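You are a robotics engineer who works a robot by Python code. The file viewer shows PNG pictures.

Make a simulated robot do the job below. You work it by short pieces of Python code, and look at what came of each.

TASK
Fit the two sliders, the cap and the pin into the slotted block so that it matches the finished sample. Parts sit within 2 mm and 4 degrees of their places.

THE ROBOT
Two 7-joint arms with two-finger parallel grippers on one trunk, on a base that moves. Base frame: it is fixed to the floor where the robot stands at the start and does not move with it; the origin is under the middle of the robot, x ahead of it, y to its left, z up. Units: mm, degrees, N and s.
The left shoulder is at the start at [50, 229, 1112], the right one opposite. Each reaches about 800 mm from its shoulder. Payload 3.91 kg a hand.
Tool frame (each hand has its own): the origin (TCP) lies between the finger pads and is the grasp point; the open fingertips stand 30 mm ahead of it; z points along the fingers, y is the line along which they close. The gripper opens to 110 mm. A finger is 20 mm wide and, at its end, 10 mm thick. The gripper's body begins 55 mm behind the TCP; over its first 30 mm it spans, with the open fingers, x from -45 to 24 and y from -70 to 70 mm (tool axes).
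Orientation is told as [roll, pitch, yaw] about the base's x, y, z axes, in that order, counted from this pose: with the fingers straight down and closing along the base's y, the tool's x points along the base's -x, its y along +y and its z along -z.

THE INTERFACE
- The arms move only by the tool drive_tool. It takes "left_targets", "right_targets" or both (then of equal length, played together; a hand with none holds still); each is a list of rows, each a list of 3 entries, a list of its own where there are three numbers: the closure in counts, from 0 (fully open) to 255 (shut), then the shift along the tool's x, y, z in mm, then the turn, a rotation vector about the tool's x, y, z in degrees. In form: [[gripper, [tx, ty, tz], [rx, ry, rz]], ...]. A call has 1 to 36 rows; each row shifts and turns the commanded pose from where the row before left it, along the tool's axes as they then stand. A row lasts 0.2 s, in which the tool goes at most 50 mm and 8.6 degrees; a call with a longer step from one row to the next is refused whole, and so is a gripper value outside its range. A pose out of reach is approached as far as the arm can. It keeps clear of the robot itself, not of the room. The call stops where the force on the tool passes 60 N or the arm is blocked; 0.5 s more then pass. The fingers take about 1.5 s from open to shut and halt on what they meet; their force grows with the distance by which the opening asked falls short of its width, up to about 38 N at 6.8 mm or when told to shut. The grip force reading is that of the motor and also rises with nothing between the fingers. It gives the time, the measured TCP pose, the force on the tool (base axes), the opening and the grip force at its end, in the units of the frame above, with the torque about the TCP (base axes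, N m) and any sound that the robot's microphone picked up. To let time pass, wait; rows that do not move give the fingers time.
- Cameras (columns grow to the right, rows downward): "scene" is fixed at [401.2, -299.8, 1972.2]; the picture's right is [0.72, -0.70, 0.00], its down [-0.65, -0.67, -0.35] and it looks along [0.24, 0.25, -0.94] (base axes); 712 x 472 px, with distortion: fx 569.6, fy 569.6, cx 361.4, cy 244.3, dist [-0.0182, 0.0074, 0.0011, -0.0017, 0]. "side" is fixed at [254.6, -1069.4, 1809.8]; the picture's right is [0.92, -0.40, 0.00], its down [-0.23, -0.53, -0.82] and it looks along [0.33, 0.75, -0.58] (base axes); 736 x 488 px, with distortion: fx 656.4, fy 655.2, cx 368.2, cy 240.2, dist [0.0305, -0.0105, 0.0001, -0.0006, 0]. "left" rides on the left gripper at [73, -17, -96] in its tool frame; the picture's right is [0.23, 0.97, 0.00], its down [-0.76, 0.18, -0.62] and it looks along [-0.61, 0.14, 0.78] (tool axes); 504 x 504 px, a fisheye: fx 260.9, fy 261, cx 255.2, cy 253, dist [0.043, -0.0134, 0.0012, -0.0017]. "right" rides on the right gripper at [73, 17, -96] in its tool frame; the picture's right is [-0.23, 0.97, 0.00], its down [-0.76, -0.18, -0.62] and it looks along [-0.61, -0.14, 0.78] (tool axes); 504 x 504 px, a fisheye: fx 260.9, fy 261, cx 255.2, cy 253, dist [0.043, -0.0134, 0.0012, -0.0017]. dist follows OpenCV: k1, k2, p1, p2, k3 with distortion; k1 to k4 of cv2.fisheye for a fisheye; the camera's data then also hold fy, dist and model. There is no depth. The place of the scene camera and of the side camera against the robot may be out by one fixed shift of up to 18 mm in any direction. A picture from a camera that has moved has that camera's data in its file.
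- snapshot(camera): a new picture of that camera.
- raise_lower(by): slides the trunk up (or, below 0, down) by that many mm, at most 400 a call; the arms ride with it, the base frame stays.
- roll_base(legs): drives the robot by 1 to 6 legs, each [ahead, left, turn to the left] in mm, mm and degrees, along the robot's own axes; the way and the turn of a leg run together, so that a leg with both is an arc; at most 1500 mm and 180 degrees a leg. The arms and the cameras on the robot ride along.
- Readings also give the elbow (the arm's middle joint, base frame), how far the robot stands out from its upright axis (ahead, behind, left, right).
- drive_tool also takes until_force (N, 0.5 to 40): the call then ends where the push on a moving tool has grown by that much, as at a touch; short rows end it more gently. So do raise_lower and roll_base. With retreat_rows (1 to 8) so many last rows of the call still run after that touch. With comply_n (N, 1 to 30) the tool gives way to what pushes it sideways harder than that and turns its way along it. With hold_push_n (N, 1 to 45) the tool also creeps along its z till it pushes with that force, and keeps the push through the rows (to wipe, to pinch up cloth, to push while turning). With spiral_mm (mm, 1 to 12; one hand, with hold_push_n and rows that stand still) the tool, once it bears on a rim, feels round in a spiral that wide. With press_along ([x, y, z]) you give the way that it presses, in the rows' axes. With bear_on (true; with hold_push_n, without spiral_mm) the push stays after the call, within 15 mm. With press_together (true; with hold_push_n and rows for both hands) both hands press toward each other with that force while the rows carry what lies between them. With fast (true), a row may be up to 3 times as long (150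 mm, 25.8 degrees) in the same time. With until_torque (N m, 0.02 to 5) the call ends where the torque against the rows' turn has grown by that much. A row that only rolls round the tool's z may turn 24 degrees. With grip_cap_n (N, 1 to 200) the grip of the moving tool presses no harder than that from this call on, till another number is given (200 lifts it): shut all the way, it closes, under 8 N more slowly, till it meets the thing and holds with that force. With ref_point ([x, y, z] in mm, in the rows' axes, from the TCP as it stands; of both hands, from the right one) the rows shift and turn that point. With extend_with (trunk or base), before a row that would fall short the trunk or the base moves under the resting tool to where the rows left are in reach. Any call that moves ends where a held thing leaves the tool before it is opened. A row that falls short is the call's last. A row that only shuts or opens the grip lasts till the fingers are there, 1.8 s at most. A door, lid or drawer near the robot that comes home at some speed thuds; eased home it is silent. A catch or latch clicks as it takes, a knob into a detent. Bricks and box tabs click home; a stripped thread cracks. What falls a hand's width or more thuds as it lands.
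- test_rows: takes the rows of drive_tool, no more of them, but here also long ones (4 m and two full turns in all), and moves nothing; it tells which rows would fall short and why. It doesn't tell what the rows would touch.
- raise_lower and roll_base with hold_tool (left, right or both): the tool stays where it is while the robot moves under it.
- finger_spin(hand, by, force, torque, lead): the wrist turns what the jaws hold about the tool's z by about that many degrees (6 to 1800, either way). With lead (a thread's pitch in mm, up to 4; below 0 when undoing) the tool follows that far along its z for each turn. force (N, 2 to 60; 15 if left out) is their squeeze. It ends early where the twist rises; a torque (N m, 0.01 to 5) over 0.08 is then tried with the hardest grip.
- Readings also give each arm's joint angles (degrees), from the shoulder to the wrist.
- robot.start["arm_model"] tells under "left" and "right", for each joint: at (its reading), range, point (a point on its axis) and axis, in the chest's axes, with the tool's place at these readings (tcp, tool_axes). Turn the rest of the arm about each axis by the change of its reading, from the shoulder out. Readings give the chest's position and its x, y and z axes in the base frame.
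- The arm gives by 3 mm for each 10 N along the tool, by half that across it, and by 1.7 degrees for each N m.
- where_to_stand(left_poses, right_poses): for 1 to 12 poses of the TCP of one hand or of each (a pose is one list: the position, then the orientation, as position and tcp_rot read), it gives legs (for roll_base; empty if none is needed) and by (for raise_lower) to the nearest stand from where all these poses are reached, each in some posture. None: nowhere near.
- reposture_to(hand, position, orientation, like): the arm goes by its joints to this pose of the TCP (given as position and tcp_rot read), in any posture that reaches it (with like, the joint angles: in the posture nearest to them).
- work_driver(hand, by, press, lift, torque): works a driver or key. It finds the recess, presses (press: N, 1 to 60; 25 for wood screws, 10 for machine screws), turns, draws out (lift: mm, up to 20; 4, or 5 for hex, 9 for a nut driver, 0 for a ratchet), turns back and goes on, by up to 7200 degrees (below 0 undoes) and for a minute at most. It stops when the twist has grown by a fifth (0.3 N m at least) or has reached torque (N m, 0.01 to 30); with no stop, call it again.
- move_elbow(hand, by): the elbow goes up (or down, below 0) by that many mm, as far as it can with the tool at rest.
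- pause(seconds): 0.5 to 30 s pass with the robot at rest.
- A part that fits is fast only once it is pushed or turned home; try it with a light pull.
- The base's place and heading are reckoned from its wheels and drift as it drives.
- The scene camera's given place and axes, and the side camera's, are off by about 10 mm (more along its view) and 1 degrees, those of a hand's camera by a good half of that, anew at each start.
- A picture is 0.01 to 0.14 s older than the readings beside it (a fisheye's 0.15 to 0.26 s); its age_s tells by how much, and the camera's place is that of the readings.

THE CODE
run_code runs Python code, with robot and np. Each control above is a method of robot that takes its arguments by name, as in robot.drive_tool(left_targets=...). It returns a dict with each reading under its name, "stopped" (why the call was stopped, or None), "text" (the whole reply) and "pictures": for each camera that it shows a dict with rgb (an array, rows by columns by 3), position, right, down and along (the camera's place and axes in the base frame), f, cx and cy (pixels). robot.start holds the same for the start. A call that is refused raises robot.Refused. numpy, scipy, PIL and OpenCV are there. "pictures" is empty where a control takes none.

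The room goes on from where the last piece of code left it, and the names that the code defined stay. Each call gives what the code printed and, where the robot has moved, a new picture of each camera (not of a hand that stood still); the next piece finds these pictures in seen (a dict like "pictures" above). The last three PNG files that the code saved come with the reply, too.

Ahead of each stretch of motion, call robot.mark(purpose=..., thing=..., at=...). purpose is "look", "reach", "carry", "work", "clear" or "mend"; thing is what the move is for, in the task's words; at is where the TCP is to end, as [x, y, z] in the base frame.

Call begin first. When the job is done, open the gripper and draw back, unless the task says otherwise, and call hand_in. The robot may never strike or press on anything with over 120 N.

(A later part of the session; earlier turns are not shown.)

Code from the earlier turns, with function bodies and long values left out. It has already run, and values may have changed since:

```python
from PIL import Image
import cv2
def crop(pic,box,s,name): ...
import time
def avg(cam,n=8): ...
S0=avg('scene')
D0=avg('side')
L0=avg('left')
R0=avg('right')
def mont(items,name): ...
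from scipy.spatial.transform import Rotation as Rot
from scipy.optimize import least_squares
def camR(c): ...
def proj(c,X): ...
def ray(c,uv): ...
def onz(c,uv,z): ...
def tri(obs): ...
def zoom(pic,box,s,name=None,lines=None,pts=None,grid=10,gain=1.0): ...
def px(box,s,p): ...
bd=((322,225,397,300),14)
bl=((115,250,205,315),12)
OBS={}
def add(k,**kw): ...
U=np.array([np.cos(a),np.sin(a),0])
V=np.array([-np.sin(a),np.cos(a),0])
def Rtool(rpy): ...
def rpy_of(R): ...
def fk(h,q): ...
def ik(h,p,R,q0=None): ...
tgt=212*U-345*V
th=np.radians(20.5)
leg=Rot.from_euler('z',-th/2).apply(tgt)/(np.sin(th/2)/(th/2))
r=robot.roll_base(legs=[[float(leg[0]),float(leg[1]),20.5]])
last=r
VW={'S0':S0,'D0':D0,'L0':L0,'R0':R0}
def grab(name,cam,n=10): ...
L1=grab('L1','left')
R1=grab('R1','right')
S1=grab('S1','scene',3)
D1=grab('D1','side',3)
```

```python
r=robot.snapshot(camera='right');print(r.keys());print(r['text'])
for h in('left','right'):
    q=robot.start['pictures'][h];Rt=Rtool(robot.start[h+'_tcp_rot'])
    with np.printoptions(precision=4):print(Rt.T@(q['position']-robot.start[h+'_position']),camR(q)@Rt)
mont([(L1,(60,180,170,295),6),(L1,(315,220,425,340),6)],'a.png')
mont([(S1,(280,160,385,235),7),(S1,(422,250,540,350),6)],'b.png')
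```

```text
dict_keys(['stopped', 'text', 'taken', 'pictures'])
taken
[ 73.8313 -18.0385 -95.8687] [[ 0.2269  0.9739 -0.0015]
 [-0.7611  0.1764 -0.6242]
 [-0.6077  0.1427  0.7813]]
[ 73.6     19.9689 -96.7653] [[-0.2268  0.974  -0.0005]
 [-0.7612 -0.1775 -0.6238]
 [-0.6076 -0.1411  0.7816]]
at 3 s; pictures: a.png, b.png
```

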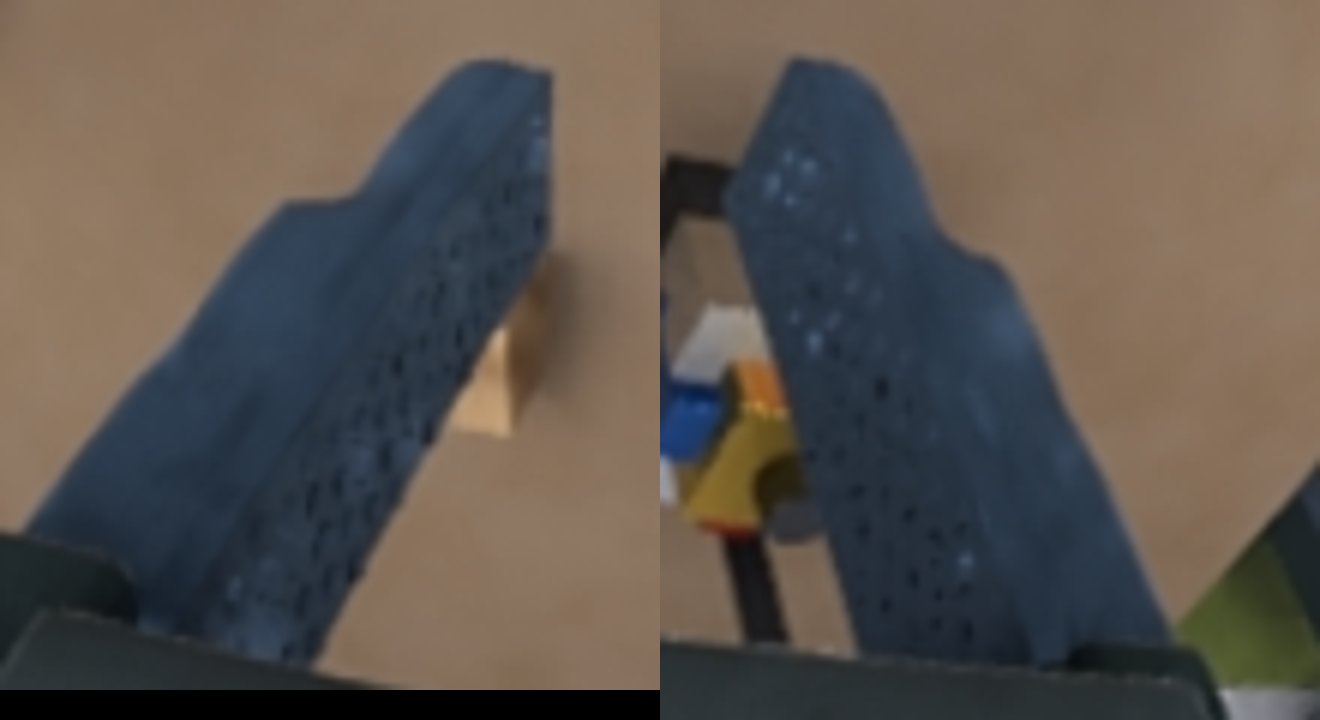

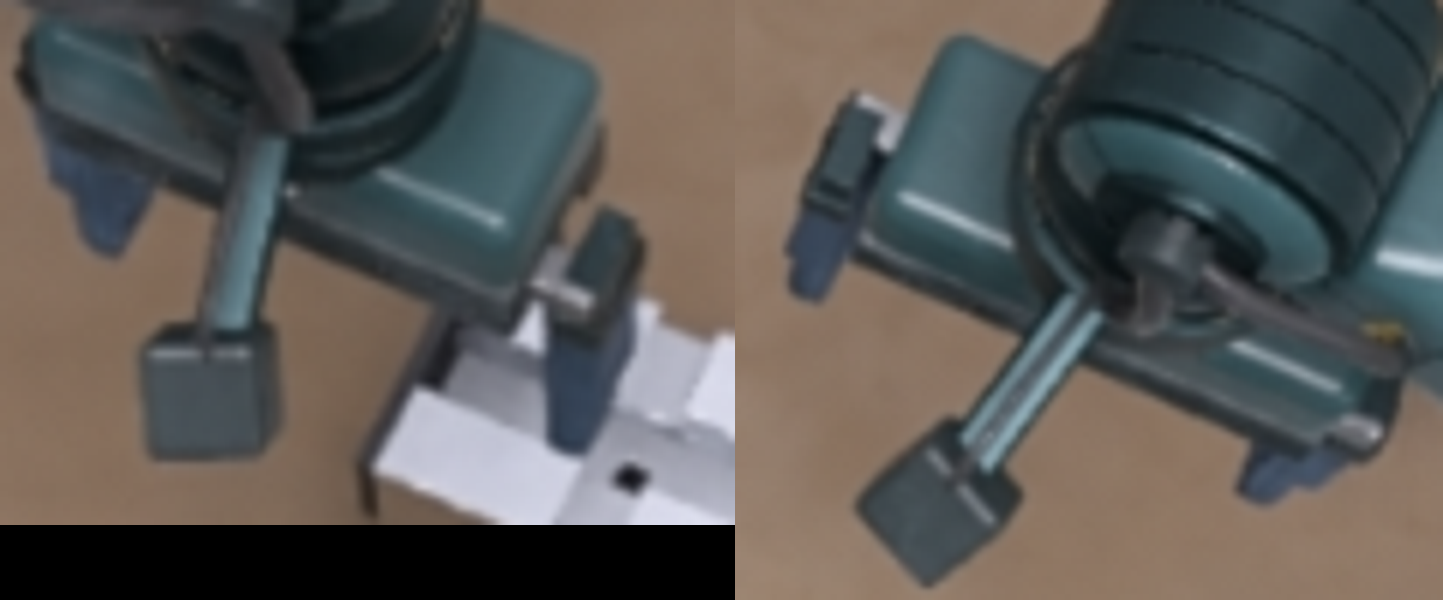

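```python
PAR={};PRI={}
def par(n,v,s,mu=None):
    PAR[n]=np.array(v,float).reshape(-1);PRI[n]=(np.array(v if mu is None else mu,float).reshape(-1),np.ones(len(PAR[n]))*s)
def rv(v): return cv2.Rodrigues(np.radians(np.asarray(v,float)))[0]
def Rz(a): a=np.radians(a);c,s=np.cos(a),np.sin(a);return np.array([[c,-s,0],[s,c,0],[0,0,1.]])
def orth(M):u,s,vt=np.linalg.svd(np.array(M));return u@vt
MNT={'left':(np.array([73,-17,-96.]),orth([[.2268,.974,0],[-.7613,.1773,-.6236],[-.6073,.1414,.7817]])),'right':(np.array([73,17,-96.]),orth([[-.2268,.974,0],[-.7613,-.1773,-.6236],[-.6073,-.1414,.7817]]))}
for c in('left','right'): par('m_'+c,np.zeros(6),[4,4,4,.7,.7,.7]);par('k_'+c,np.zeros(3),[.004,1,1])
for c in('scene','side'): par('m_'+c,np.zeros(6),[15,15,15,1,1,1]);par('k_'+c,np.zeros(3),[.004,1,1])
par('odo',np.zeros(3),[6,6,.6])
def addview(n): par('v_'+n,np.zeros(6),[1,1,1,.1,.1,.1])
for n in('L0','R0','L1','R1'):addview(n)
def toolpose(n,P):
    q=VW[n];c=q['cam']
    if '_R' not in q:q['_R']=camR(q)
    Rt=q['_R'].T@MNT[c][1];pt=q['position']-Rt@MNT[c][0]
    v=P['v_'+n];Rt=rv(v[3:])@Rt;pt=pt+v[:3]
    if n in('L0','R0'):o=P['odo'];Rt=Rz(o[2])@Rt;pt=Rz(o[2])@pt+[o[0],o[1],0]
    return pt,Rt
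def campose(n,P):
    q=VW[n];c=q['cam'];m=P['m_'+c]
    if '_R' not in q:q['_R']=camR(q)
    if c in MNT:
        pt,Rt=toolpose(n,P);return pt+Rt@(MNT[c][0]+m[:3]),rv(m[3:])@MNT[c][1]@Rt.T
    return q['position']+m[:3],rv(m[3:])@q['_R']
def cal(n,P=None):
    P=P or PAR;q=dict(VW[n]);p,R=campose(n,P);k=P['k_'+q['cam']]
    q.update(position=p,right=R[0],down=R[1],along=R[2],f=q['f']*(1+k[0]),fy=q['fy']*(1+k[0]),cx=q['cx']+k[1],cy=q['cy']+k[2]);return q
par('tz',[880],30)
# block frame: origin at the hole on the top face, x away from robot, y to the stop
par('blk',[706,-10,20.5],30);par('blkd',[39,37,60,12,9.5,76,28,10],5) # halfW, Lopen, Lstop, half slot, half groove, height, slot depth, groove depth
par('ped',[35,31,54],5)
# blue: origin under the hole on the sole, x to the long (leading) end
par('blue',[855,-303,203],30);par('blued',[60,37,11,19,9.5,38,7,18],5) # Llong,Lshort,half stem,half foot,half notch,H,foot H,notch floor
par('red',[516,319,-58],30);par('redd',[39,8.5,14.5,20],5)
par('cap',[1012,-315,149.5],30);par('capd',[23,23,18,12,9.5,10],5)
par('pin',[876,-78,75],30);par('hold',[876,-79,20.5,24,40],20)
par('fing',[10,30,0],[.7,.5,.5])
def place(o,z,X): return np.array(X,float)@Rz(o[2]).T+[o[0],o[1],z]
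def blk_local(P):
    W,Lo,Ls,s,g,H,sd,gd=P['blkd'];d={}
    for a,x in(('near',-W),('ni',-s),('fi',s),('far',W)):
        for b,y in(('open',-Lo),('g2',-g),('g1',g),('stop',Ls)): d[f'blk_{a}_{b}']=(x,y,0)
    a,b,c=P['ped'];d['blk_ped']=(-a,-b,-H);d['blk_ped2']=(-a,c,-H);d['blk_ped3']=(a,-b,-H);d['blk_hole']=(0,0,-sd);return d
def blue_local(P):
    Ll,Lsh,s,f,n,H,fh,nf=P['blued'];d={}
    for b,k in(('l',-1),('r',1)):
        for a,x in(('near',Ll),('n1',n),('n2',-n),('far',-Lsh)):d[f'blue_t_{a}_{b}']=(x,k*s,H)
        for a,x in(('near',Ll),('far',-Lsh)):d[f'blue_b_{a}_{b}']=(x,k*f,0);d[f'blue_f_{a}_{b}']=(x,k*f,fh);d[f'blue_s_{a}_{b}']=(x,k*s,fh)
    d['blue_hole']=(0,0,nf);return d
def red_local(P):
    L,s,f,H=P['redd'];return {'red_hole':(0,0,H),'red_bl':(-L,-f,0),'red_br':(L,-f,0),'red_bfr':(L,f,0),'red_bfl':(-L,f,0),'red_tfl':(-L,s,H),'red_tfr':(L,s,H),'red_tnl':(-L,-s,H),'red_tnr':(L,-s,H)}
def cap_local(P):
    a,b,H,w,n,gh=P['capd'];d={'cap_hole':(0,0,H)}
    for i,(x,y) in enumerate(((1,-1),(-1,-1),(-1,1),(1,1)),1):
        d[f'cap_{i}']=(x*a,y*b,H);d[f'cap_b{i}']=(x*a,y*b,0);d[f'cap_w{i}']=(x*a,y*w,0);d[f'cap_wt{i}']=(x*a,y*w,gh);d[f'cap_n{i}']=(x*n,y*b,0);d[f'cap_nt{i}']=(x*n,y*b,gh)
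    return d
def world(P):
    tz=P['tz'][0];W={}
    for o,z,d in((P['blk'],tz+P['blkd'][5],blk_local(P)),(P['blue'],tz,blue_local(P)),(P['red'],tz,red_local(P)),(P['cap'],tz,cap_local(P))):
        W.update(zip(d,place(o,z,list(d.values()))))
    W['pin_top']=P['pin']+[0,0,tz];h=P['hold'];a,H=h[3:]
    d={'hold_1':(-a,a,H),'hold_2':(-a,-a,H),'hold_3':(a,-a,H),'hold_4':(a,a,H),'hold_b2':(-a,-a,0)};W.update(zip(d,place(h,tz,list(d.values()))))
    for k in P:
        if k.startswith('p_'):W[k[2:]]=P[k] if len(P[k])==3 else np.r_[P[k],tz]
    for f in EXTRA:f(P,W)
    return W
FV=['L1','R1']
def fingers(P,W):
    w,z,dg=P['fing']
    for n in FV:
        pt,Rt=toolpose(n,P);g=VW[n][VW[n]['cam']+'_gap']/2+dg
        for a,x in(('n',w),('f',-w)):
            for b,y in(('-',-g),('+',g)):W[f'{n}_{a}{b}']=pt+Rt@[x,y,z];W[f'{n}_{a}{b}u']=pt+Rt@[x,y,-30];W[f'{n}_{a}{b}m']=pt+Rt@[x,y+np.sign(y)*4.5,z]
EXTRA=[fingers]
for k in('tab_nr','tab_fr','tab_fl'):par('p_'+k,onz(S0,OBS[k]['S'],880)[:2],100)
for k in list(OBS):
    if k[:3]=='smp' or k=='blk_screw':par('p_'+k,tri([(S0,OBS[k]['S']),(D0,OBS[k]['D'])])[0],100)
PO=[]
for k,o in OBS.items():
    for c,uv in o.items():
        if (k,c) in(('tab_fl','D'),('tab_nr','D')):continue
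        PO.append((c+'0',k,uv,1.0 if k[:3]=='tab' else .4))
def po(v,box,s,dx,sig=.4,**kw):
    for k,p in kw.items():PO.append((v,k,px(box,s,(p[0]-dx,p[1])),sig))
po('D0',*bd,0,blk_ped2=(214,718),blk_ped3=(888,770))
po('L0',*bl,0,blk_ped2=(752,145))
po('L1',(170,135,275,230),10,0,blk_near_open=(119,208),blk_near_g2=(345,245),blk_near_g1=(497,276),blk_near_stop=(903,359),blk_ni_open=(98,411),blk_ni_g2=(316,446),blk_ni_stop=(857,553),blk_fi_open=(84,575),blk_fi_g2=(291,605),blk_fi_g1=(428,630),blk_fi_stop=(813,706),blk_far_open=(70,754),blk_far_g2=(270,792),blk_far_g1=(402,817),blk_far_stop=(774,886),blk_hole=(407,451),blk_ped=(282,92),blk_ped2=(852,203))
po('R1',(368,155,468,235),11,0,blk_near_open=(385,331),blk_near_g2=(569,312),blk_near_stop=(977,257),blk_ni_open=(372,520),blk_ni_g2=(553,491),blk_ni_g1=(657,474),blk_ni_stop=(947,432),blk_fi_g2=(531,631),blk_fi_g1=(638,611),blk_fi_stop=(919,567),blk_far_g1=(608,778),blk_far_stop=(891,725),blk_ped=(186,150),blk_ped2=(655,92),blk_screw=(119,364))
po('R1',(190,195,250,315),8,0,blue_t_near_r=(92,190),blue_t_near_l=(197,163),blue_t_far_r=(253,553),blue_t_far_l=(350,531),blue_t_n1_r=(182,393),blue_t_n2_r=(212,452),blue_b_near_l=(252,60),cap_hole=(177,830),cap_4=(150,741),cap_1=(298,820),cap_2=(206,913),cap_3=(61,833))
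po('L1',(10,125,60,245),8,480,blue_t_near_r=(556,133),blue_t_near_l=(628,127),blue_t_far_r=(635,543),blue_t_far_l=(703,547),blue_t_n1_r=(593,357),blue_t_n2_r=(612,428),blue_b_near_l=(765,73),blue_b_far_l=(827,467),blue_hole=(695,356),cap_hole=(625,838),cap_4=(605,733),cap_1=(714,862),cap_2=(646,935),cap_3=(542,810))
po('R1',(318,240,363,290),8,880,pin_top=(1100,326),hold_2=(958,165),hold_1=(1170,128),hold_3=(967,321))
po('L1',(405,175,460,215),12,0,red_br=(135,93),red_bfr=(83,275),red_bl=(528,157),red_tnr=(190,193),red_tfr=(158,303),red_tnl=(590,255),red_tfl=(552,360),red_hole=(384,278))
po('R1',(458,205,504,275),12,660,smp_far_open=(952,735))
po('R1',(70,215,190,345),6,0,**{'R1_n-':(552,53),'R1_f-':(628,203)});po('R1',(345,175,475,305),6,720,**{'R1_n+':(782,66),'R1_f+':(783,243)})
po('L1',(60,180,170,295),6,0,**{'L1_n-':(553,71),'L1_f-':(552,246)});po('L1',(315,220,425,340),6,660,**{'L1_n+':(793,55),'L1_f+':(722,205)})
po('D1',(285,140,445,280),7,0,sig=.7,**{'L1_n+m':(115,270),'L1_f+':(171,256),'R1_n+m':(603,708),'R1_f+':(667,690),'R1_n-m':(962,917),'L1_n-m':(394,420)})
po('S1',(280,160,385,235),7,0,sig=.7,**{'L1_n+m':(105,255),'L1_n-m':(567,452)});po('S1',(422,250,540,350),6,735,sig=.7,**{'R1_n+m':(806,298),'R1_n-m':(1254,498)})
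PO+=[('R1','tab_nr',(74,138),1),('L1','tab_fr',(21,282),1.5)]
EO={} # edge observations: (view,a,b)->(uv array, sigma)
def rays(c,uv):
    x=(uv[:,0]-c['cx'])/c['f'];y=(uv[:,1]-c['cy'])/c['fy'];d=c['dist']
    if c['model']=='fisheye':
        td=np.hypot(x,y)+1e-12;th=td
        for i in range(6): t2=th*th;th=td/(1+t2*(d[0]+t2*(d[1]+t2*(d[2]+t2*d[3]))))
        v=np.c_[x/td*np.sin(th),y/td*np.sin(th),np.cos(th)]
    else:
        p=cv2.undistortPoints(np.c_[x,y][:,None],np.eye(3),np.array(d,float))[:,0];v=np.c_[p,np.ones(len(p))];v/=np.linalg.norm(v,axis=1)[:,None]
    return v@np.array([c['right'],c['down'],c['along']])
CON=[]
def solve(free=None,verbose=True,nfev=25):
    free=free or list(PAR);sz=[len(PAR[k]) for k in free];ix=np.cumsum([0]+sz)
    vs=sorted({o[0] for o in PO}|{k[0] for k in EO})
    G={v:[o for o in PO if o[0]==v] for v in vs};G={v:([o[1] for o in g],np.array([o[2] for o in g]),np.array([o[3] for o in g])) for v,g in G.items() if g}
    E={}
    for v in vs:
        ks=[k for k in EO if k[0]==v]
        if ks:E[v]=(ks,np.vstack([EO[k][0] for k in ks]),np.concatenate([[i]*len(EO[k][0]) for i,k in enumerate(ks)]),np.concatenate([[EO[k][1]]*len(EO[k][0]) for k in ks]))
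    mu=np.concatenate([PRI[k][0] for k in free]);sg=np.concatenate([PRI[k][1] for k in free])
    def f(x,rep=False):
        P=dict(PAR);P.update({k:x[ix[i]:ix[i+1]] for i,k in enumerate(free)});W=world(P);out=[]
        for v in vs:
            c=cal(v,P)
            if v in G:
                ks,uv,s=G[v];e=proj(c,[W[k] for k in ks])-uv;out.append((e/s[:,None]).ravel())
                if rep:print(v,'pts rms %.2f'%np.sqrt((e**2).mean()),[(k,np.round(a,1).tolist()) for k,a,b in zip(ks,e,s) if np.abs(a).max()>2.5*b])
            if v in E:
                ks,uv,ii,s=E[v];n=np.cross(np.array([W[k[1]] for k in ks])-c['position'],np.array([W[k[2]] for k in ks])-c['position']);n/=np.linalg.norm(n,axis=1)[:,None]
                e=(rays(c,uv)*n[ii]).sum(1)*c['f'];out.append(e/s)
                if rep:print(v,'edges rms %.2f'%np.sqrt((e**2).mean()),[(k[1],k[2],np.round(e[ii==i],1).tolist()) for i,k in enumerate(ks) if np.abs(e[ii==i]).max()>.6])
        o=np.concatenate(out);o=np.sign(o)*np.sqrt(2*4*(np.sqrt(1+o*o/4)-1))
        return np.concatenate([o,(x-mu)/sg]+[np.atleast_1d(g(P,W)) for g in CON])
    s=least_squares(f,np.concatenate([PAR[k] for k in free]),x_scale=np.minimum(sg,1),max_nfev=nfev,ftol=1e-5,diff_step=None)
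    for i,k in enumerate(free):PAR[k]=s.x[ix[i]:ix[i+1]]
    sd=np.sqrt(np.diag(np.linalg.inv(s.jac.T@s.jac)));global SD;SD={k:sd[ix[i]:ix[i+1]] for i,k in enumerate(free)}
    if verbose:f(s.x,True)
def show(*ks):
    for k in ks or PAR:print(k,PAR[k],'+-',SD.get(k))
t=time.time();solve();print(time.time()-t);show()
```

```text
D0 pts rms 0.20 []
D1 pts rms 0.40 []
L0 pts rms 0.28 []
L1 pts rms 0.32 []
R0 pts rms 0.17 []
R1 pts rms 0.26 []
S0 pts rms 0.22 []
S1 pts rms 0.21 []
1.1586635112762451
m_left [ 6.85  5.69 -3.84 -0.28  0.17  0.14] +- [0.7  0.46 1.04 0.24 0.23 0.1 ]
k_left [ 0.   -0.14  0.4 ] +- [0.   0.92 0.68]
m_right [ 0.07 -2.23  1.34 -0.   -0.34  0.41] +- [0.68 0.49 1.01 0.25 0.25 0.09]
k_right [-0.   -0.09 -0.05] +- [0.   0.93 0.87]
m_scene [  8.58   9.77 -11.75   0.06   0.21   0.46] +- [3.38 3.1  5.09 0.22 0.17 0.12]
k_scene [ 0.   -0.14 -0.22] +- [0.   0.94 0.98]
m_side [ 9.85  1.22 -7.5   0.55  0.05 -0.6 ] +- [4.21 5.28 5.49 0.18 0.17 0.12]
k_side [ 0.   -0.05 -0.05] +- [0.   0.97 0.99]
odo [-1.6  -0.08  0.14] +- [1.89 2.49 0.17]
v_L0 [-0.03  0.24  0.26 -0.01  0.01  0.01] +- [0.91 0.94 0.82 0.09 0.09 0.1 ]
v_R0 [-0.01 -0.25 -0.2  -0.02  0.01 -0.01] +- [0.92 0.95 0.93 0.09 0.1  0.09]
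v_L1 [ 0.86 -0.7  -0.57  0.01 -0.03 -0.02] +- [0.79 0.88 0.73 0.09 0.09 0.09]
v_R1 [-1.06  0.49  0.66  0.01  0.01  0.05] +- [0.8  0.89 0.78 0.09 0.1  0.09]
tz [849.13] +- [1.91]
blk [719.67   9.26  21.19] +- [1.13 1.02 0.16]
blkd [39.87 37.96 61.8  11.71  9.38 78.42 31.11 10.  ] +- [0.23 0.28 0.34 0.15 0.14 0.61 1.39 5.  ]
ped [34.27 32.32 55.78] +- [0.38 0.42 0.52]
blue [ 874.69 -289.68  203.62] +- [1.71 1.32 0.23]
blued [61.28 38.07 11.36 19.17  9.04 40.    7.   18.67] +- [0.48 0.46 0.18 0.36 0.32 0.56 5.   1.14]
red [524.28 341.48 -57.09] +- [1.49 2.32 0.29]
redd [39.32  8.7  15.04 20.93] +- [0.26 0.24 0.31 0.45]
cap [1038.06 -300.96  149.98] +- [2.46 1.59 0.45]
capd [24.12 24.05 17.91 12.    9.5  10.  ] +- [0.29 0.27 0.79 5.   5.   5.  ]
pin [896.32 -58.47  71.75] +- [2.04 1.48 1.66]
hold [895.47 -59.18  21.03  25.29  37.79] +- [1.83 1.24 0.55 0.26 0.82]
fing [ 9.63 30.    0.3 ] +- [0.11 0.49 0.32]
p_tab_nr [ 709.89 -567.49] +- [1.99 2.79]
p_tab_fr [1297.5  -340.61] +- [4.32 2.65]
p_tab_fl [901.84 669.52] +- [3.76 5.33]
p_blk_screw [735.47 -33.13 853.73] +- [1.49 1.53 2.6 ]
p_smp_near_stop [704.83 327.01 924.41] +- [1.78 3.02 2.97]
p_smp_near_open [740.3  232.32 926.25] +- [1.73 2.51 2.79]
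p_smp_far_open [815.39 261.46 926.72] +- [1.93 2.62 2.61]
p_smp_blue_t1 [787.2  252.41 935.8 ] +- [1.92 2.68 2.9 ]
p_smp_blue_t2 [765.19 242.1  936.08] +- [1.81 2.57 2.81]
p_smp_pin [763.2  281.56 964.26] +- [1.83 2.75 2.79]
at 3 s; pictures: none, as the robot has not moved
```

```python
CMD={'left':list(toolpose('L1',PAR)),'right':list(toolpose('R1',PAR))};GR={'left':0,'right':0}
def counts(gap): return int(round(np.clip(255*(1-gap/110),0,255)))
def plan(h,wps,gap=None,v=42,w=7.5,rnd=25,nmin=2,gap_from=0):
    p0,R0_=CMD[h];pts=[np.r_[p0,0,0,0]];y0=rpy_of(R0_);pts[0][3:]=y0
    for p,o in wps:
        o=np.array([0,0,o],float) if np.isscalar(o) else np.array(o,float)
        o[2]=pts[-1][5]+(o[2]-pts[-1][5]+180)%360-180;pts.append(np.r_[p,o])
    D=[pts[0]]
    for i in range(1,len(pts)-1):
        a,b,c=pts[i-1:i+2];fa=min(.5,rnd/max(np.linalg.norm((b-a)[:3]),1e-6));fc=min(.5,rnd/max(np.linalg.norm((c-b)[:3]),1e-6))
        A=b+(a-b)*fa;C=b+(c-b)*fc
        D+=[(1-t)**2*A+2*t*(1-t)*b+t*t*C for t in np.linspace(0,1,12)]
    D=np.array(D+[pts[-1]]);d=np.diff(D,axis=0)
    s=np.r_[0,np.cumsum(np.maximum(np.linalg.norm(d[:,:3],axis=1)/v,np.linalg.norm(d[:,3:],axis=1)/w)+1e-9)]
    n=nmin
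    while True:
        k=np.arange(n);prof=np.minimum(1,np.minimum((k+1)/2.5,(n-k)/3.2))
        if prof.sum()>=s[-1]:break
        n+=1
    ss=np.cumsum(prof)/prof.sum()*s[-1];Q=np.array([np.interp(ss,s,D[:,j]) for j in range(6)]).T
    rows=[];p,R=p0,R0_
    for i,q in enumerate(Q):
        Rn=Rtool(q[3:]);g=GR[h] if gap is None or i<gap_from else counts(gap)
        rows.append([g,(R.T@(q[:3]-p)).tolist(),np.degrees(Rot.from_matrix(R.T@Rn).as_rotvec()).tolist()]);p,R=q[:3],Rn
    return rows
LOG=[]
def fkpose(r,h):
    p,R,_=fk(h,r[h+'_joint angles']);C=orth(r['chest axes']).T;return C@p+r['chest position'],C@R
def rep(r,h):
    print('t',r['t'],'stopped:',r['stopped']);print(' cmd',CMD[h][0],rpy_of(CMD[h][1]));print(' read',r[h+'_position'],r[h+'_tcp_rot'],'F',r[h+'_contact_force'],'T',r[h+'_ft_torque'],'gap',r[h+'_finger_gap'],r[h+'_grasp_force'])
    if h in r['pictures']:
        q=r['pictures'][h];Rt=camR(q).T@MNT[h][1];print(' cam ',q['position']-Rt@MNT[h][0],rpy_of(Rt))
    p,R=fkpose(r,h);print(' fk  ',p,rpy_of(R),'q',r[h+'_joint angles'],'elbow',r[h+'_elbow'],'chest',r['chest position'])
    ex=[k for k in r if k not in robot.start];print(' ',{k:r[k] for k in ex}) if ex else None
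def run(h,rows,**kw):
    global last
    hs={h:rows} if isinstance(h,str) else dict(zip(h,rows))
    r=robot.drive_tool(**{k+'_targets':v for k,v in hs.items()},**kw);last=r
    for k,rws in hs.items():
        p,R=CMD[k]
        for g,t,w in rws:p=p+R@np.array(t);R=R@rv(w)
        GR[k]=rws[-1][0];CMD[k]=[p,R]
        if r['stopped']:CMD[k]=[np.array(r[k+'_position']),Rtool(r[k+'_tcp_rot'])]
        rep(r,k)
    LOG.append(({k:v for k,v in r.items() if k!='pictures'},{k:list(v) for k,v in CMD.items()}));return r
g=place(PAR['blue'],PAR['tz'][0],[21,0,40+30+25]);print(g)
rows=plan('right',[(g+[-8,2,50],23.6),(g,23.6)],gap=50,rnd=60)
print(len(rows),robot.test_rows(right_targets=rows)['text'])
robot.mark(purpose='reach',thing='blue slider',at=(g-[0,0,33]).tolist())
r=run('right',rows)
```

```text
[ 855.45 -298.09  944.13]
9 every row is in reach
t 5.6 stopped: None
 cmd [ 855.45 -298.09  944.13] [ 0.   0.  23.6]
 read [856.6, -300.5, 945.9] [0.1, -0.1, 23.7] F [0.3, -0.4, 0.8] T [-0.02, -0.05, 0.0] gap 49.5 0.1
 fk   [ 856.7  -299.32  946.16] [ 0.12 -0.09 23.61] q [96.6, 49.5, -94.7, 97.7, -85.7, 89.6, -134.6] elbow [730.3, -571.6, 1137.6] chest [321.0, -246.0, 1112.7]
  {"right joints allow a turn about the tool's z of": [310.0, -30.0]}
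at 6 s; pictures: scene, right, side
```

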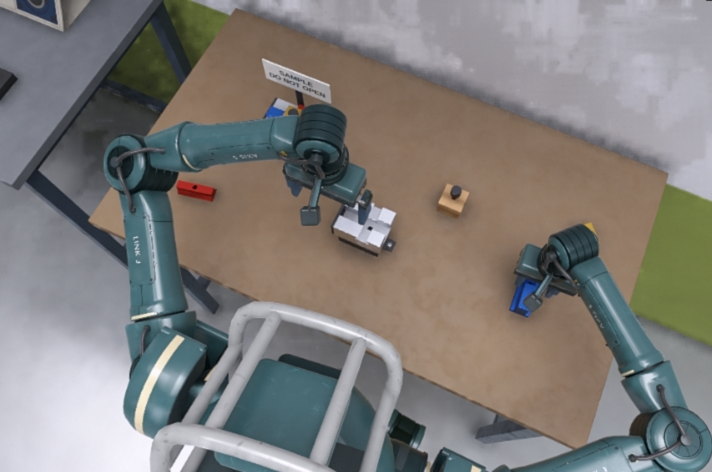

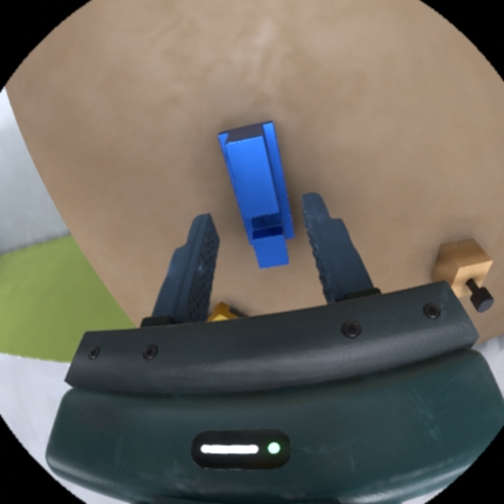

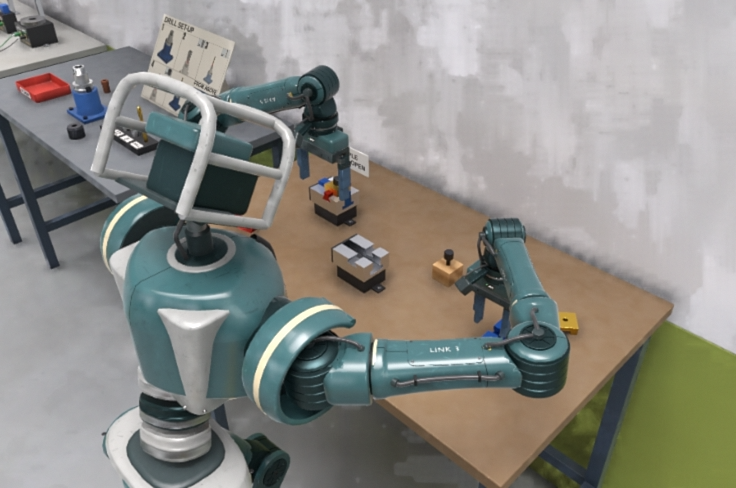

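```python
from scipy.ndimage import map_coordinates,gaussian_filter1d
R2=grab('R2','right',16);addview('R2');FV.append('R2');L2=grab('L2','left',16);D2=grab('D2','side',3)
print(toolpose('R2',PAR)[0],L2['position'],L1['position'])
def edge(v,a,b,t0=.15,t1=.85,sr=1.6,sig=.2,k=2,img=None,W=None,c=None,ret=False):
    W=W or world(PAR);c=c or cal(v);A,B=W[a],W[b];im=(img if img is not None else VW[v]['rgb']).astype(float)
    L=np.linalg.norm(np.diff(proj(c,[A,B]),axis=0));n=max(2*k,int(L*(t1-t0)));ts=np.linspace(t0,t1,n)
    X=A+ts[:,None]*(B-A);p=proj(c,X);d=proj(c,X+(B-A)*1e-3)-p;d/=np.linalg.norm(d,axis=1)[:,None];nr=np.c_[-d[:,1],d[:,0]]
    s=np.arange(-sr-2,sr+2.01,.1);out=[]
    for ii in np.array_split(np.arange(n),k):
        Q=p[ii,None]+s[None,:,None]*nr[ii,None]
        pr=np.stack([map_coordinates(im[...,ch],[Q[...,1],Q[...,0]],order=3).mean(0) for ch in range(3)],1)
        g=np.linalg.norm(gaussian_filter1d(pr,4,axis=0,order=1),axis=1);m=np.abs(s)<=sr;j=np.argmax(g*m)
        if abs(s[j])>sr-.15 or g[j]<.4:continue
        tm=ts[ii].mean();pm=proj(c,A+tm*(B-A))[0];out.append(pm+s[j]*nr[ii].mean(0))
    if ret:return np.array(out)
    if out:EO[(v,a,b)]=(np.array(out),sig)
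    else:EO.pop((v,a,b),None);print('no edge',v,a,b)
def loop(*n):return list(zip(n,n[1:]+n[:1]))
EB=sum([loop(f'blk_{a}_{c}',f'blk_{a}_{d}',f'blk_{b}_{d}',f'blk_{b}_{c}') for a,b in(('near','ni'),('fi','far')) for c,d in(('open','g2'),('g1','stop'))],[])
def EU(p='blue'):return loop(p+'_t_near_l',p+'_t_near_r',p+'_t_n1_r',p+'_t_n1_l')+loop(p+'_t_far_l',p+'_t_far_r',p+'_t_n2_r',p+'_t_n2_l')+sum([loop(*[f'{p}_{a}_{e}_{s}' for a,s in zip('tsfbbfst','llllrrrr')]) for e in('near','far')],[])+[(f'{p}_{a}_near_{s}',f'{p}_{a}_far_{s}') for a in 'bf' for s in 'lr']
def EF(n):return [(f'{n}_{a}{s}',f'{n}_{b}{s}{u}') for s in '+-' for a,b,u in(('n','f',''),('f','f','u'),('n','n','u'))]
def ov(v,box,s,E,name=None,img=None,gain=1):
    W=world(PAR);c=cal(v)
    if img is not None:c['rgb']=img
    return zoom(c,box,s,name,lines=[(W[a],W[b]) for a,b in E],gain=gain)
def side(ims,name):
    o=Image.new('RGB',(sum(i.width for i in ims),max(i.height for i in ims)));x=0
    for i in ims:o.paste(i,(x,0));x+=i.width
    o.save(name)
side([ov('R2',(190,110,330,285),6,[]),ov('R2',(190,110,330,285),6,EU()+EF('R2'))],'a.png')
side([ov('L1',(0,115,70,205),10,[],img=L2['rgb']),ov('L1',(0,115,70,205),10,EU()+EF('R2'),img=L2['rgb'])],'b.png')
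ov('R2',(425,230,504,320),10,loop('hold_1','hold_2','hold_3','hold_4'),'c.png');print(proj(cal('R2'),world(PAR)['pin_top']))
```

```text
[ 856.56 -298.9   944.48] [ 575.5  -18.6 1237.2] [ 575.4  -17.6 1236.3]
[[486.01 303.99]]
at 6 s; pictures: a.png, b.png, c.png
```

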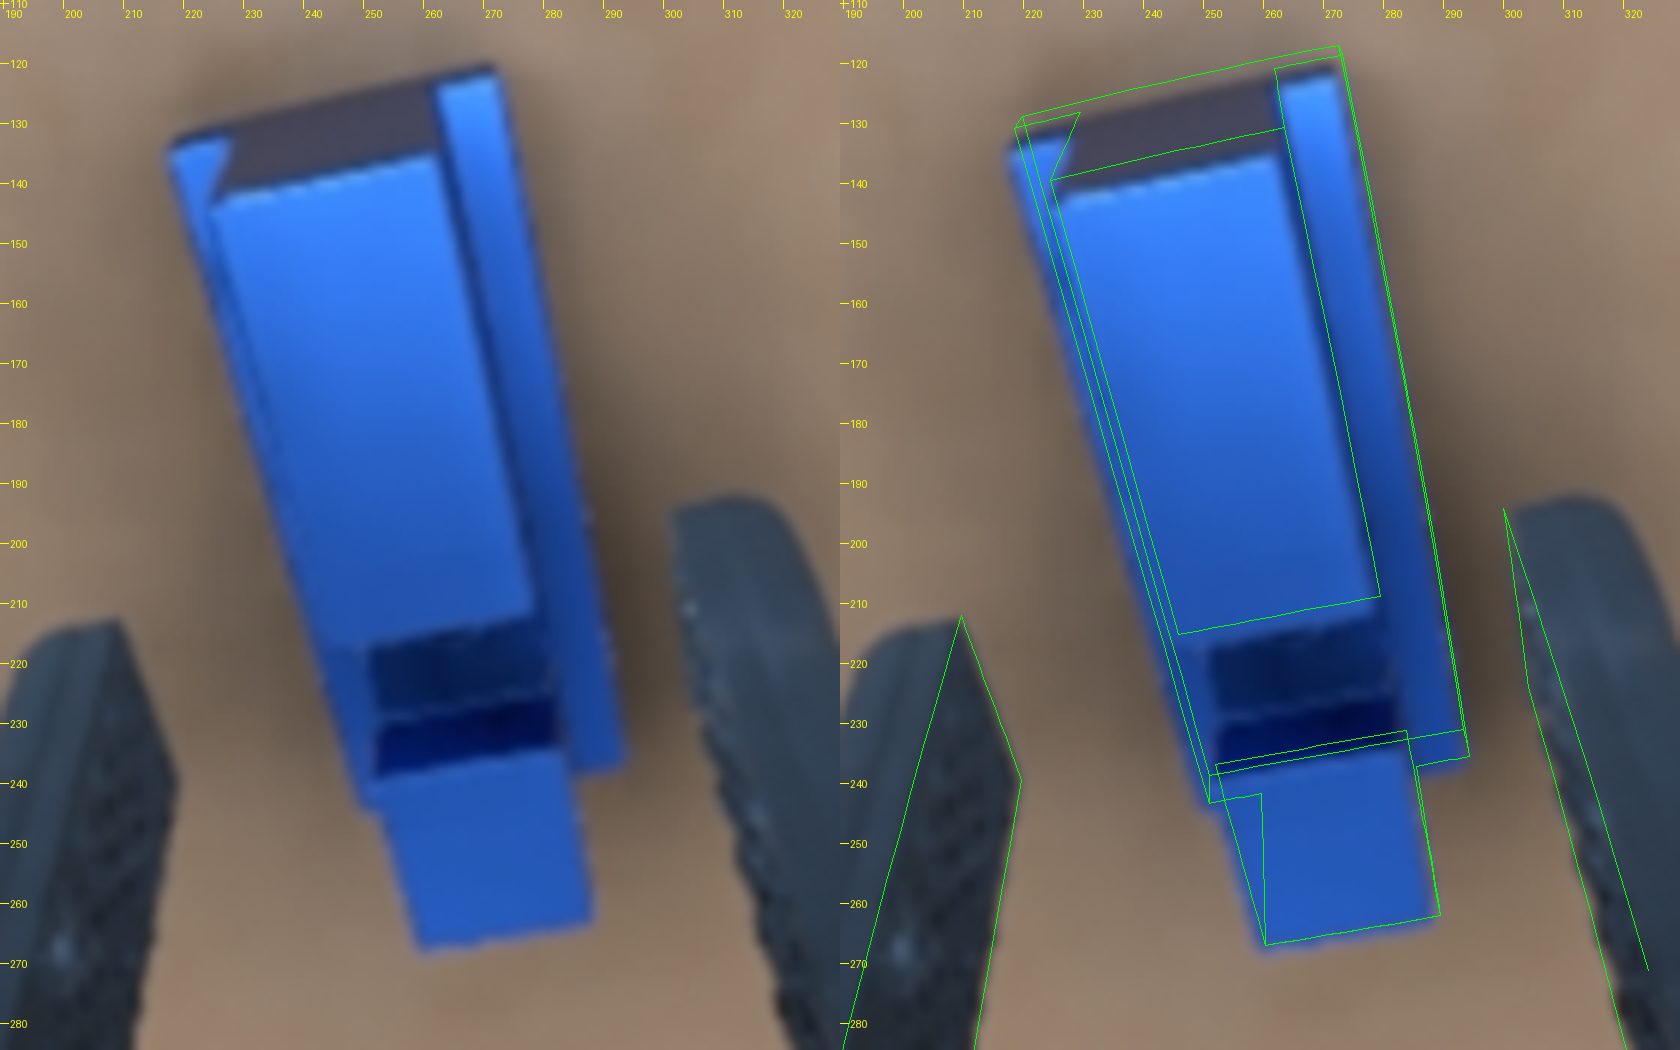

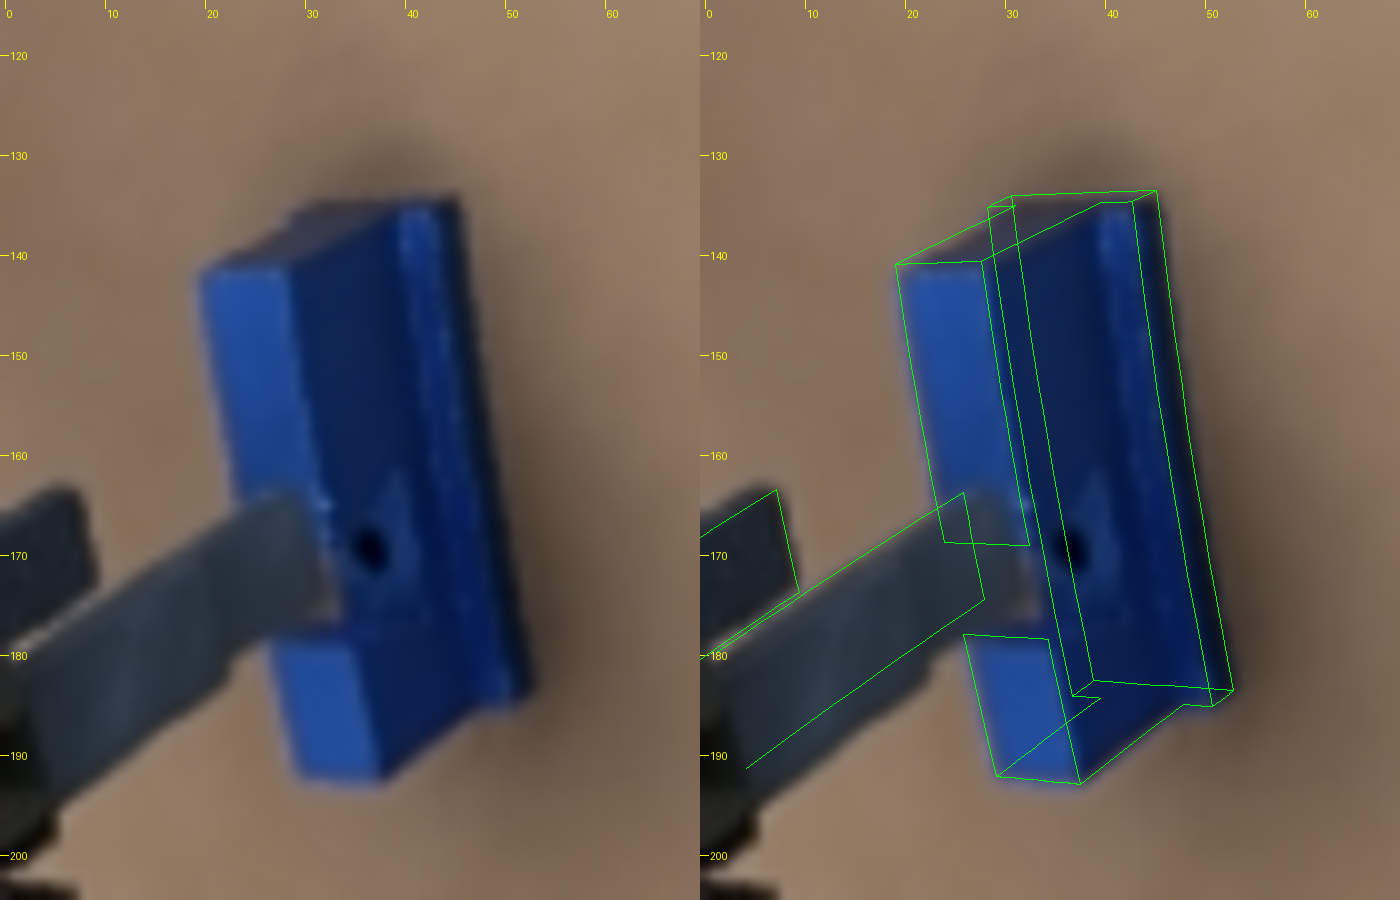

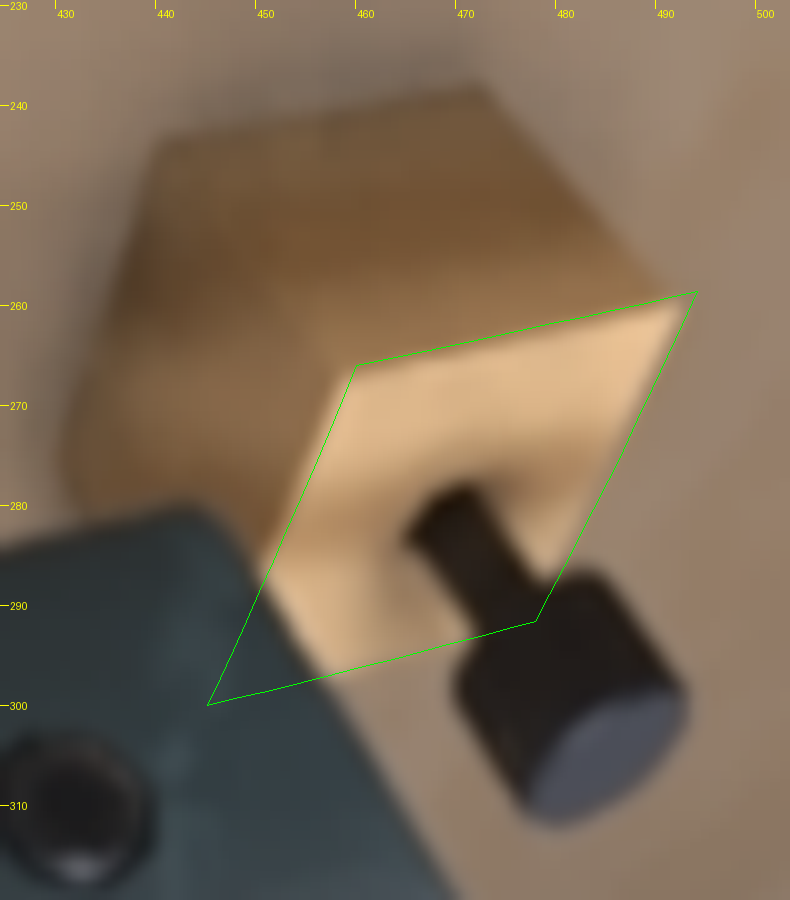

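```python
po('R2',(190,110,330,285),6,0,blue_t_near_r=(208,207),blue_t_near_l=(437,153),blue_t_n1_l=(535,614),blue_t_n2_l=(562,749),blue_t_n2_r=(372,781),blue_t_far_l=(595,924),blue_t_far_r=(419,954),blue_b_near_l=(496,62),blue_f_near_l=(498,75),blue_f_near_r=(165,152),blue_f_far_l=(627,765),**{'R2_n-':(120,617),'R2_f-':(181,780),'R2_n+':(668,511)})
po('R2',(425,230,504,320),10,0,hold_2=(343,370),hold_1=(688,298),hold_b2=(157,137),pin_top=(606,758))
po('L1',(0,115,70,205),10,0,**{'R2_n-':(77,487),'R2_f-':(101,587)})
for n in('L1','R1','R2'):
    h=VW[n]['cam'];z=dict(PAR);z['v_'+n]=np.zeros(6);d=VW[n][h+'_p']-toolpose(n,z)[0];PRI['v_'+n]=(np.r_[d/2,0,0,0],np.array([.7,.7,.7,.1,.1,.1]))
solve(verbose=False)
def blue_top_edges(v,p='blue'):
    for a,b in(('t_near_l','t_near_r'),('t_near_l','t_n1_l'),('t_far_l','t_far_r'),('b_near_l','b_near_r'),('f_near_l','f_far_l'),('f_near_r','f_far_r'),('t_n2_l','t_n2_r')):edge(v,f'{p}_{a}',f'{p}_{b}')
    for s in 'lr':edge(v,f'{p}_t_n2_{s}',f'{p}_t_far_{s}',.35,.9)
    edge(v,f'{p}_t_n1_l',f'{p}_t_n1_r',.1,.7)
blue_top_edges('R2')
for a,b in EB:
    for v in('L1','S0','D0'):edge(v,a,b,.2,.8,sr=1.2,sig=.25)
    if 'open' not in a+b or '_n' in a:
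        if not('g2' in a+b and '_f' in a):edge('R1',a,b,.2,.8,sr=1.2,sig=.25)
for n in('R1','R2'):
    edge(n,f'{n}_n-',f'{n}_f-');edge(n,f'{n}_n+',f'{n}_f+')
edge('L1','L1_n-','L1_f-');edge('L1','L1_n+','L1_f+',.1,.6)
solve();show('m_left','m_right','tz','blk','blkd','blue','blued','fing','v_R2','pin')
def rel(n,o,z):
    pt,Rt=toolpose(n,PAR);return Rz(o[2]).T@(pt-[o[0],o[1],z]),rpy_of(Rt)-[0,0,o[2]]
print(rel('R2',PAR['blue'],PAR['tz'][0]))
```

```text
D0 pts rms 0.21 []
D0 edges rms 0.14 []
D1 pts rms 0.38 []
L0 pts rms 0.29 []
L1 pts rms 0.36 []
L1 edges rms 0.13 []
R0 pts rms 0.20 []
R1 pts rms 0.28 []
R1 edges rms 0.15 []
R2 pts rms 0.27 []
R2 edges rms 0.15 []
S0 pts rms 0.22 []
S0 edges rms 0.15 []
S1 pts rms 0.26 []
m_left [ 7.73  5.71 -4.45 -0.1   0.17  0.16] +- [0.47 0.38 0.67 0.21 0.22 0.09]
m_right [ 1.24 -1.91  0.97  0.21 -0.33  0.4 ] +- [0.4  0.28 0.68 0.21 0.21 0.08]
tz [848.61] +- [1.02]
blk [720.5    9.77  21.2 ] +- [0.63 0.62 0.12]
blkd [40.1  38.06 62.13 11.83  9.35 78.9  31.2  10.  ] +- [0.12 0.15 0.18 0.08 0.08 0.42 1.35 5.  ]
blue [ 876.85 -290.22  203.77] +- [0.76 0.58 0.13]
blued [61.69 37.67 11.52 19.64  9.   40.56  8.26 18.91] +- [0.24 0.2  0.07 0.11 0.08 0.44 0.65 1.08]
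fing [ 9.65 30.02  0.52] +- [0.09 0.49 0.1 ]
v_R2 [-0.57 -0.62  0.5   0.05 -0.02 -0.06] +- [0.58 0.57 0.57 0.08 0.09 0.08]
pin [897.68 -58.45  73.69] +- [1.   1.   0.79]
(array([22.84,  0.1 , 96.38]), array([   0.13,   -0.12, -180.17]))
at 6 s; pictures: none, as the robot has not moved
```

```python
def grab2(n,cam,k=16,fing=True):
    q=grab(n,cam,k);addview(n);h=cam
    d=q[h+'_p']-toolpose(n,PAR)[0];PRI['v_'+n]=(np.r_[d/2,0,0,0],np.array([.7,.7,.7,.1,.1,.1]));PAR['v_'+n]=PRI['v_'+n][0].copy()
    q['q']=last[h+'_joint angles'];q['cmd']=list(CMD[h])
    if fing:FV.append(n)
    return q
d=Rz(PAR['blue'][2])@np.array([-1.8,-.1,-33.4])
robot.mark(purpose='reach',thing='blue slider',at=(CMD['right'][0]+d).tolist())
rows=plan('right',[(CMD['right'][0]+d,[-.1,.1,23.77])],v=15)+[[255,[0,0,0],[0,0,0]]]
r=run('right',rows)
R3=grab2('R3','right');L3=grab('L3','left',16)
print(rel('R3',PAR['blue'],PAR['tz'][0]))
side([ov('R3',(190,110,330,300),5,[]),ov('R3',(190,110,330,300),5,EU()+EF('R3'))],'a.png')
side([ov('L1',(0,115,70,205),10,[],img=L3['rgb']),ov('L1',(0,115,70,205),10,EU()+EF('R3'),img=L3['rgb'])],'b.png')
```

```text
t 7.6 stopped: None
 cmd [ 857.06 -297.27  910.73] [-0.1   0.1  23.77]
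 read [856.7, -299.5, 912.6] [0.0, -0.1, 23.7] F [-0.9, 0.6, 0.3] T [-0.03, 0.02, 0.0] gap 23.1 37.8
 fk   [ 856.92 -298.85  912.53] [ 0.   -0.15 23.65] q [93.1, 49.4, -96.0, 97.8, -88.6, 86.0, -134.4] elbow [731.2, -571.3, 1124.7] chest [321.0, -246.0, 1112.7]
  {"right joints allow a turn about the tool's z of": [300.0, -30.0]}
(array([21.49,  0.46, 63.4 ]), array([   0.02,   -0.08, -180.28]))
at 8 s; pictures: scene, right, side, a.png, b.png
```

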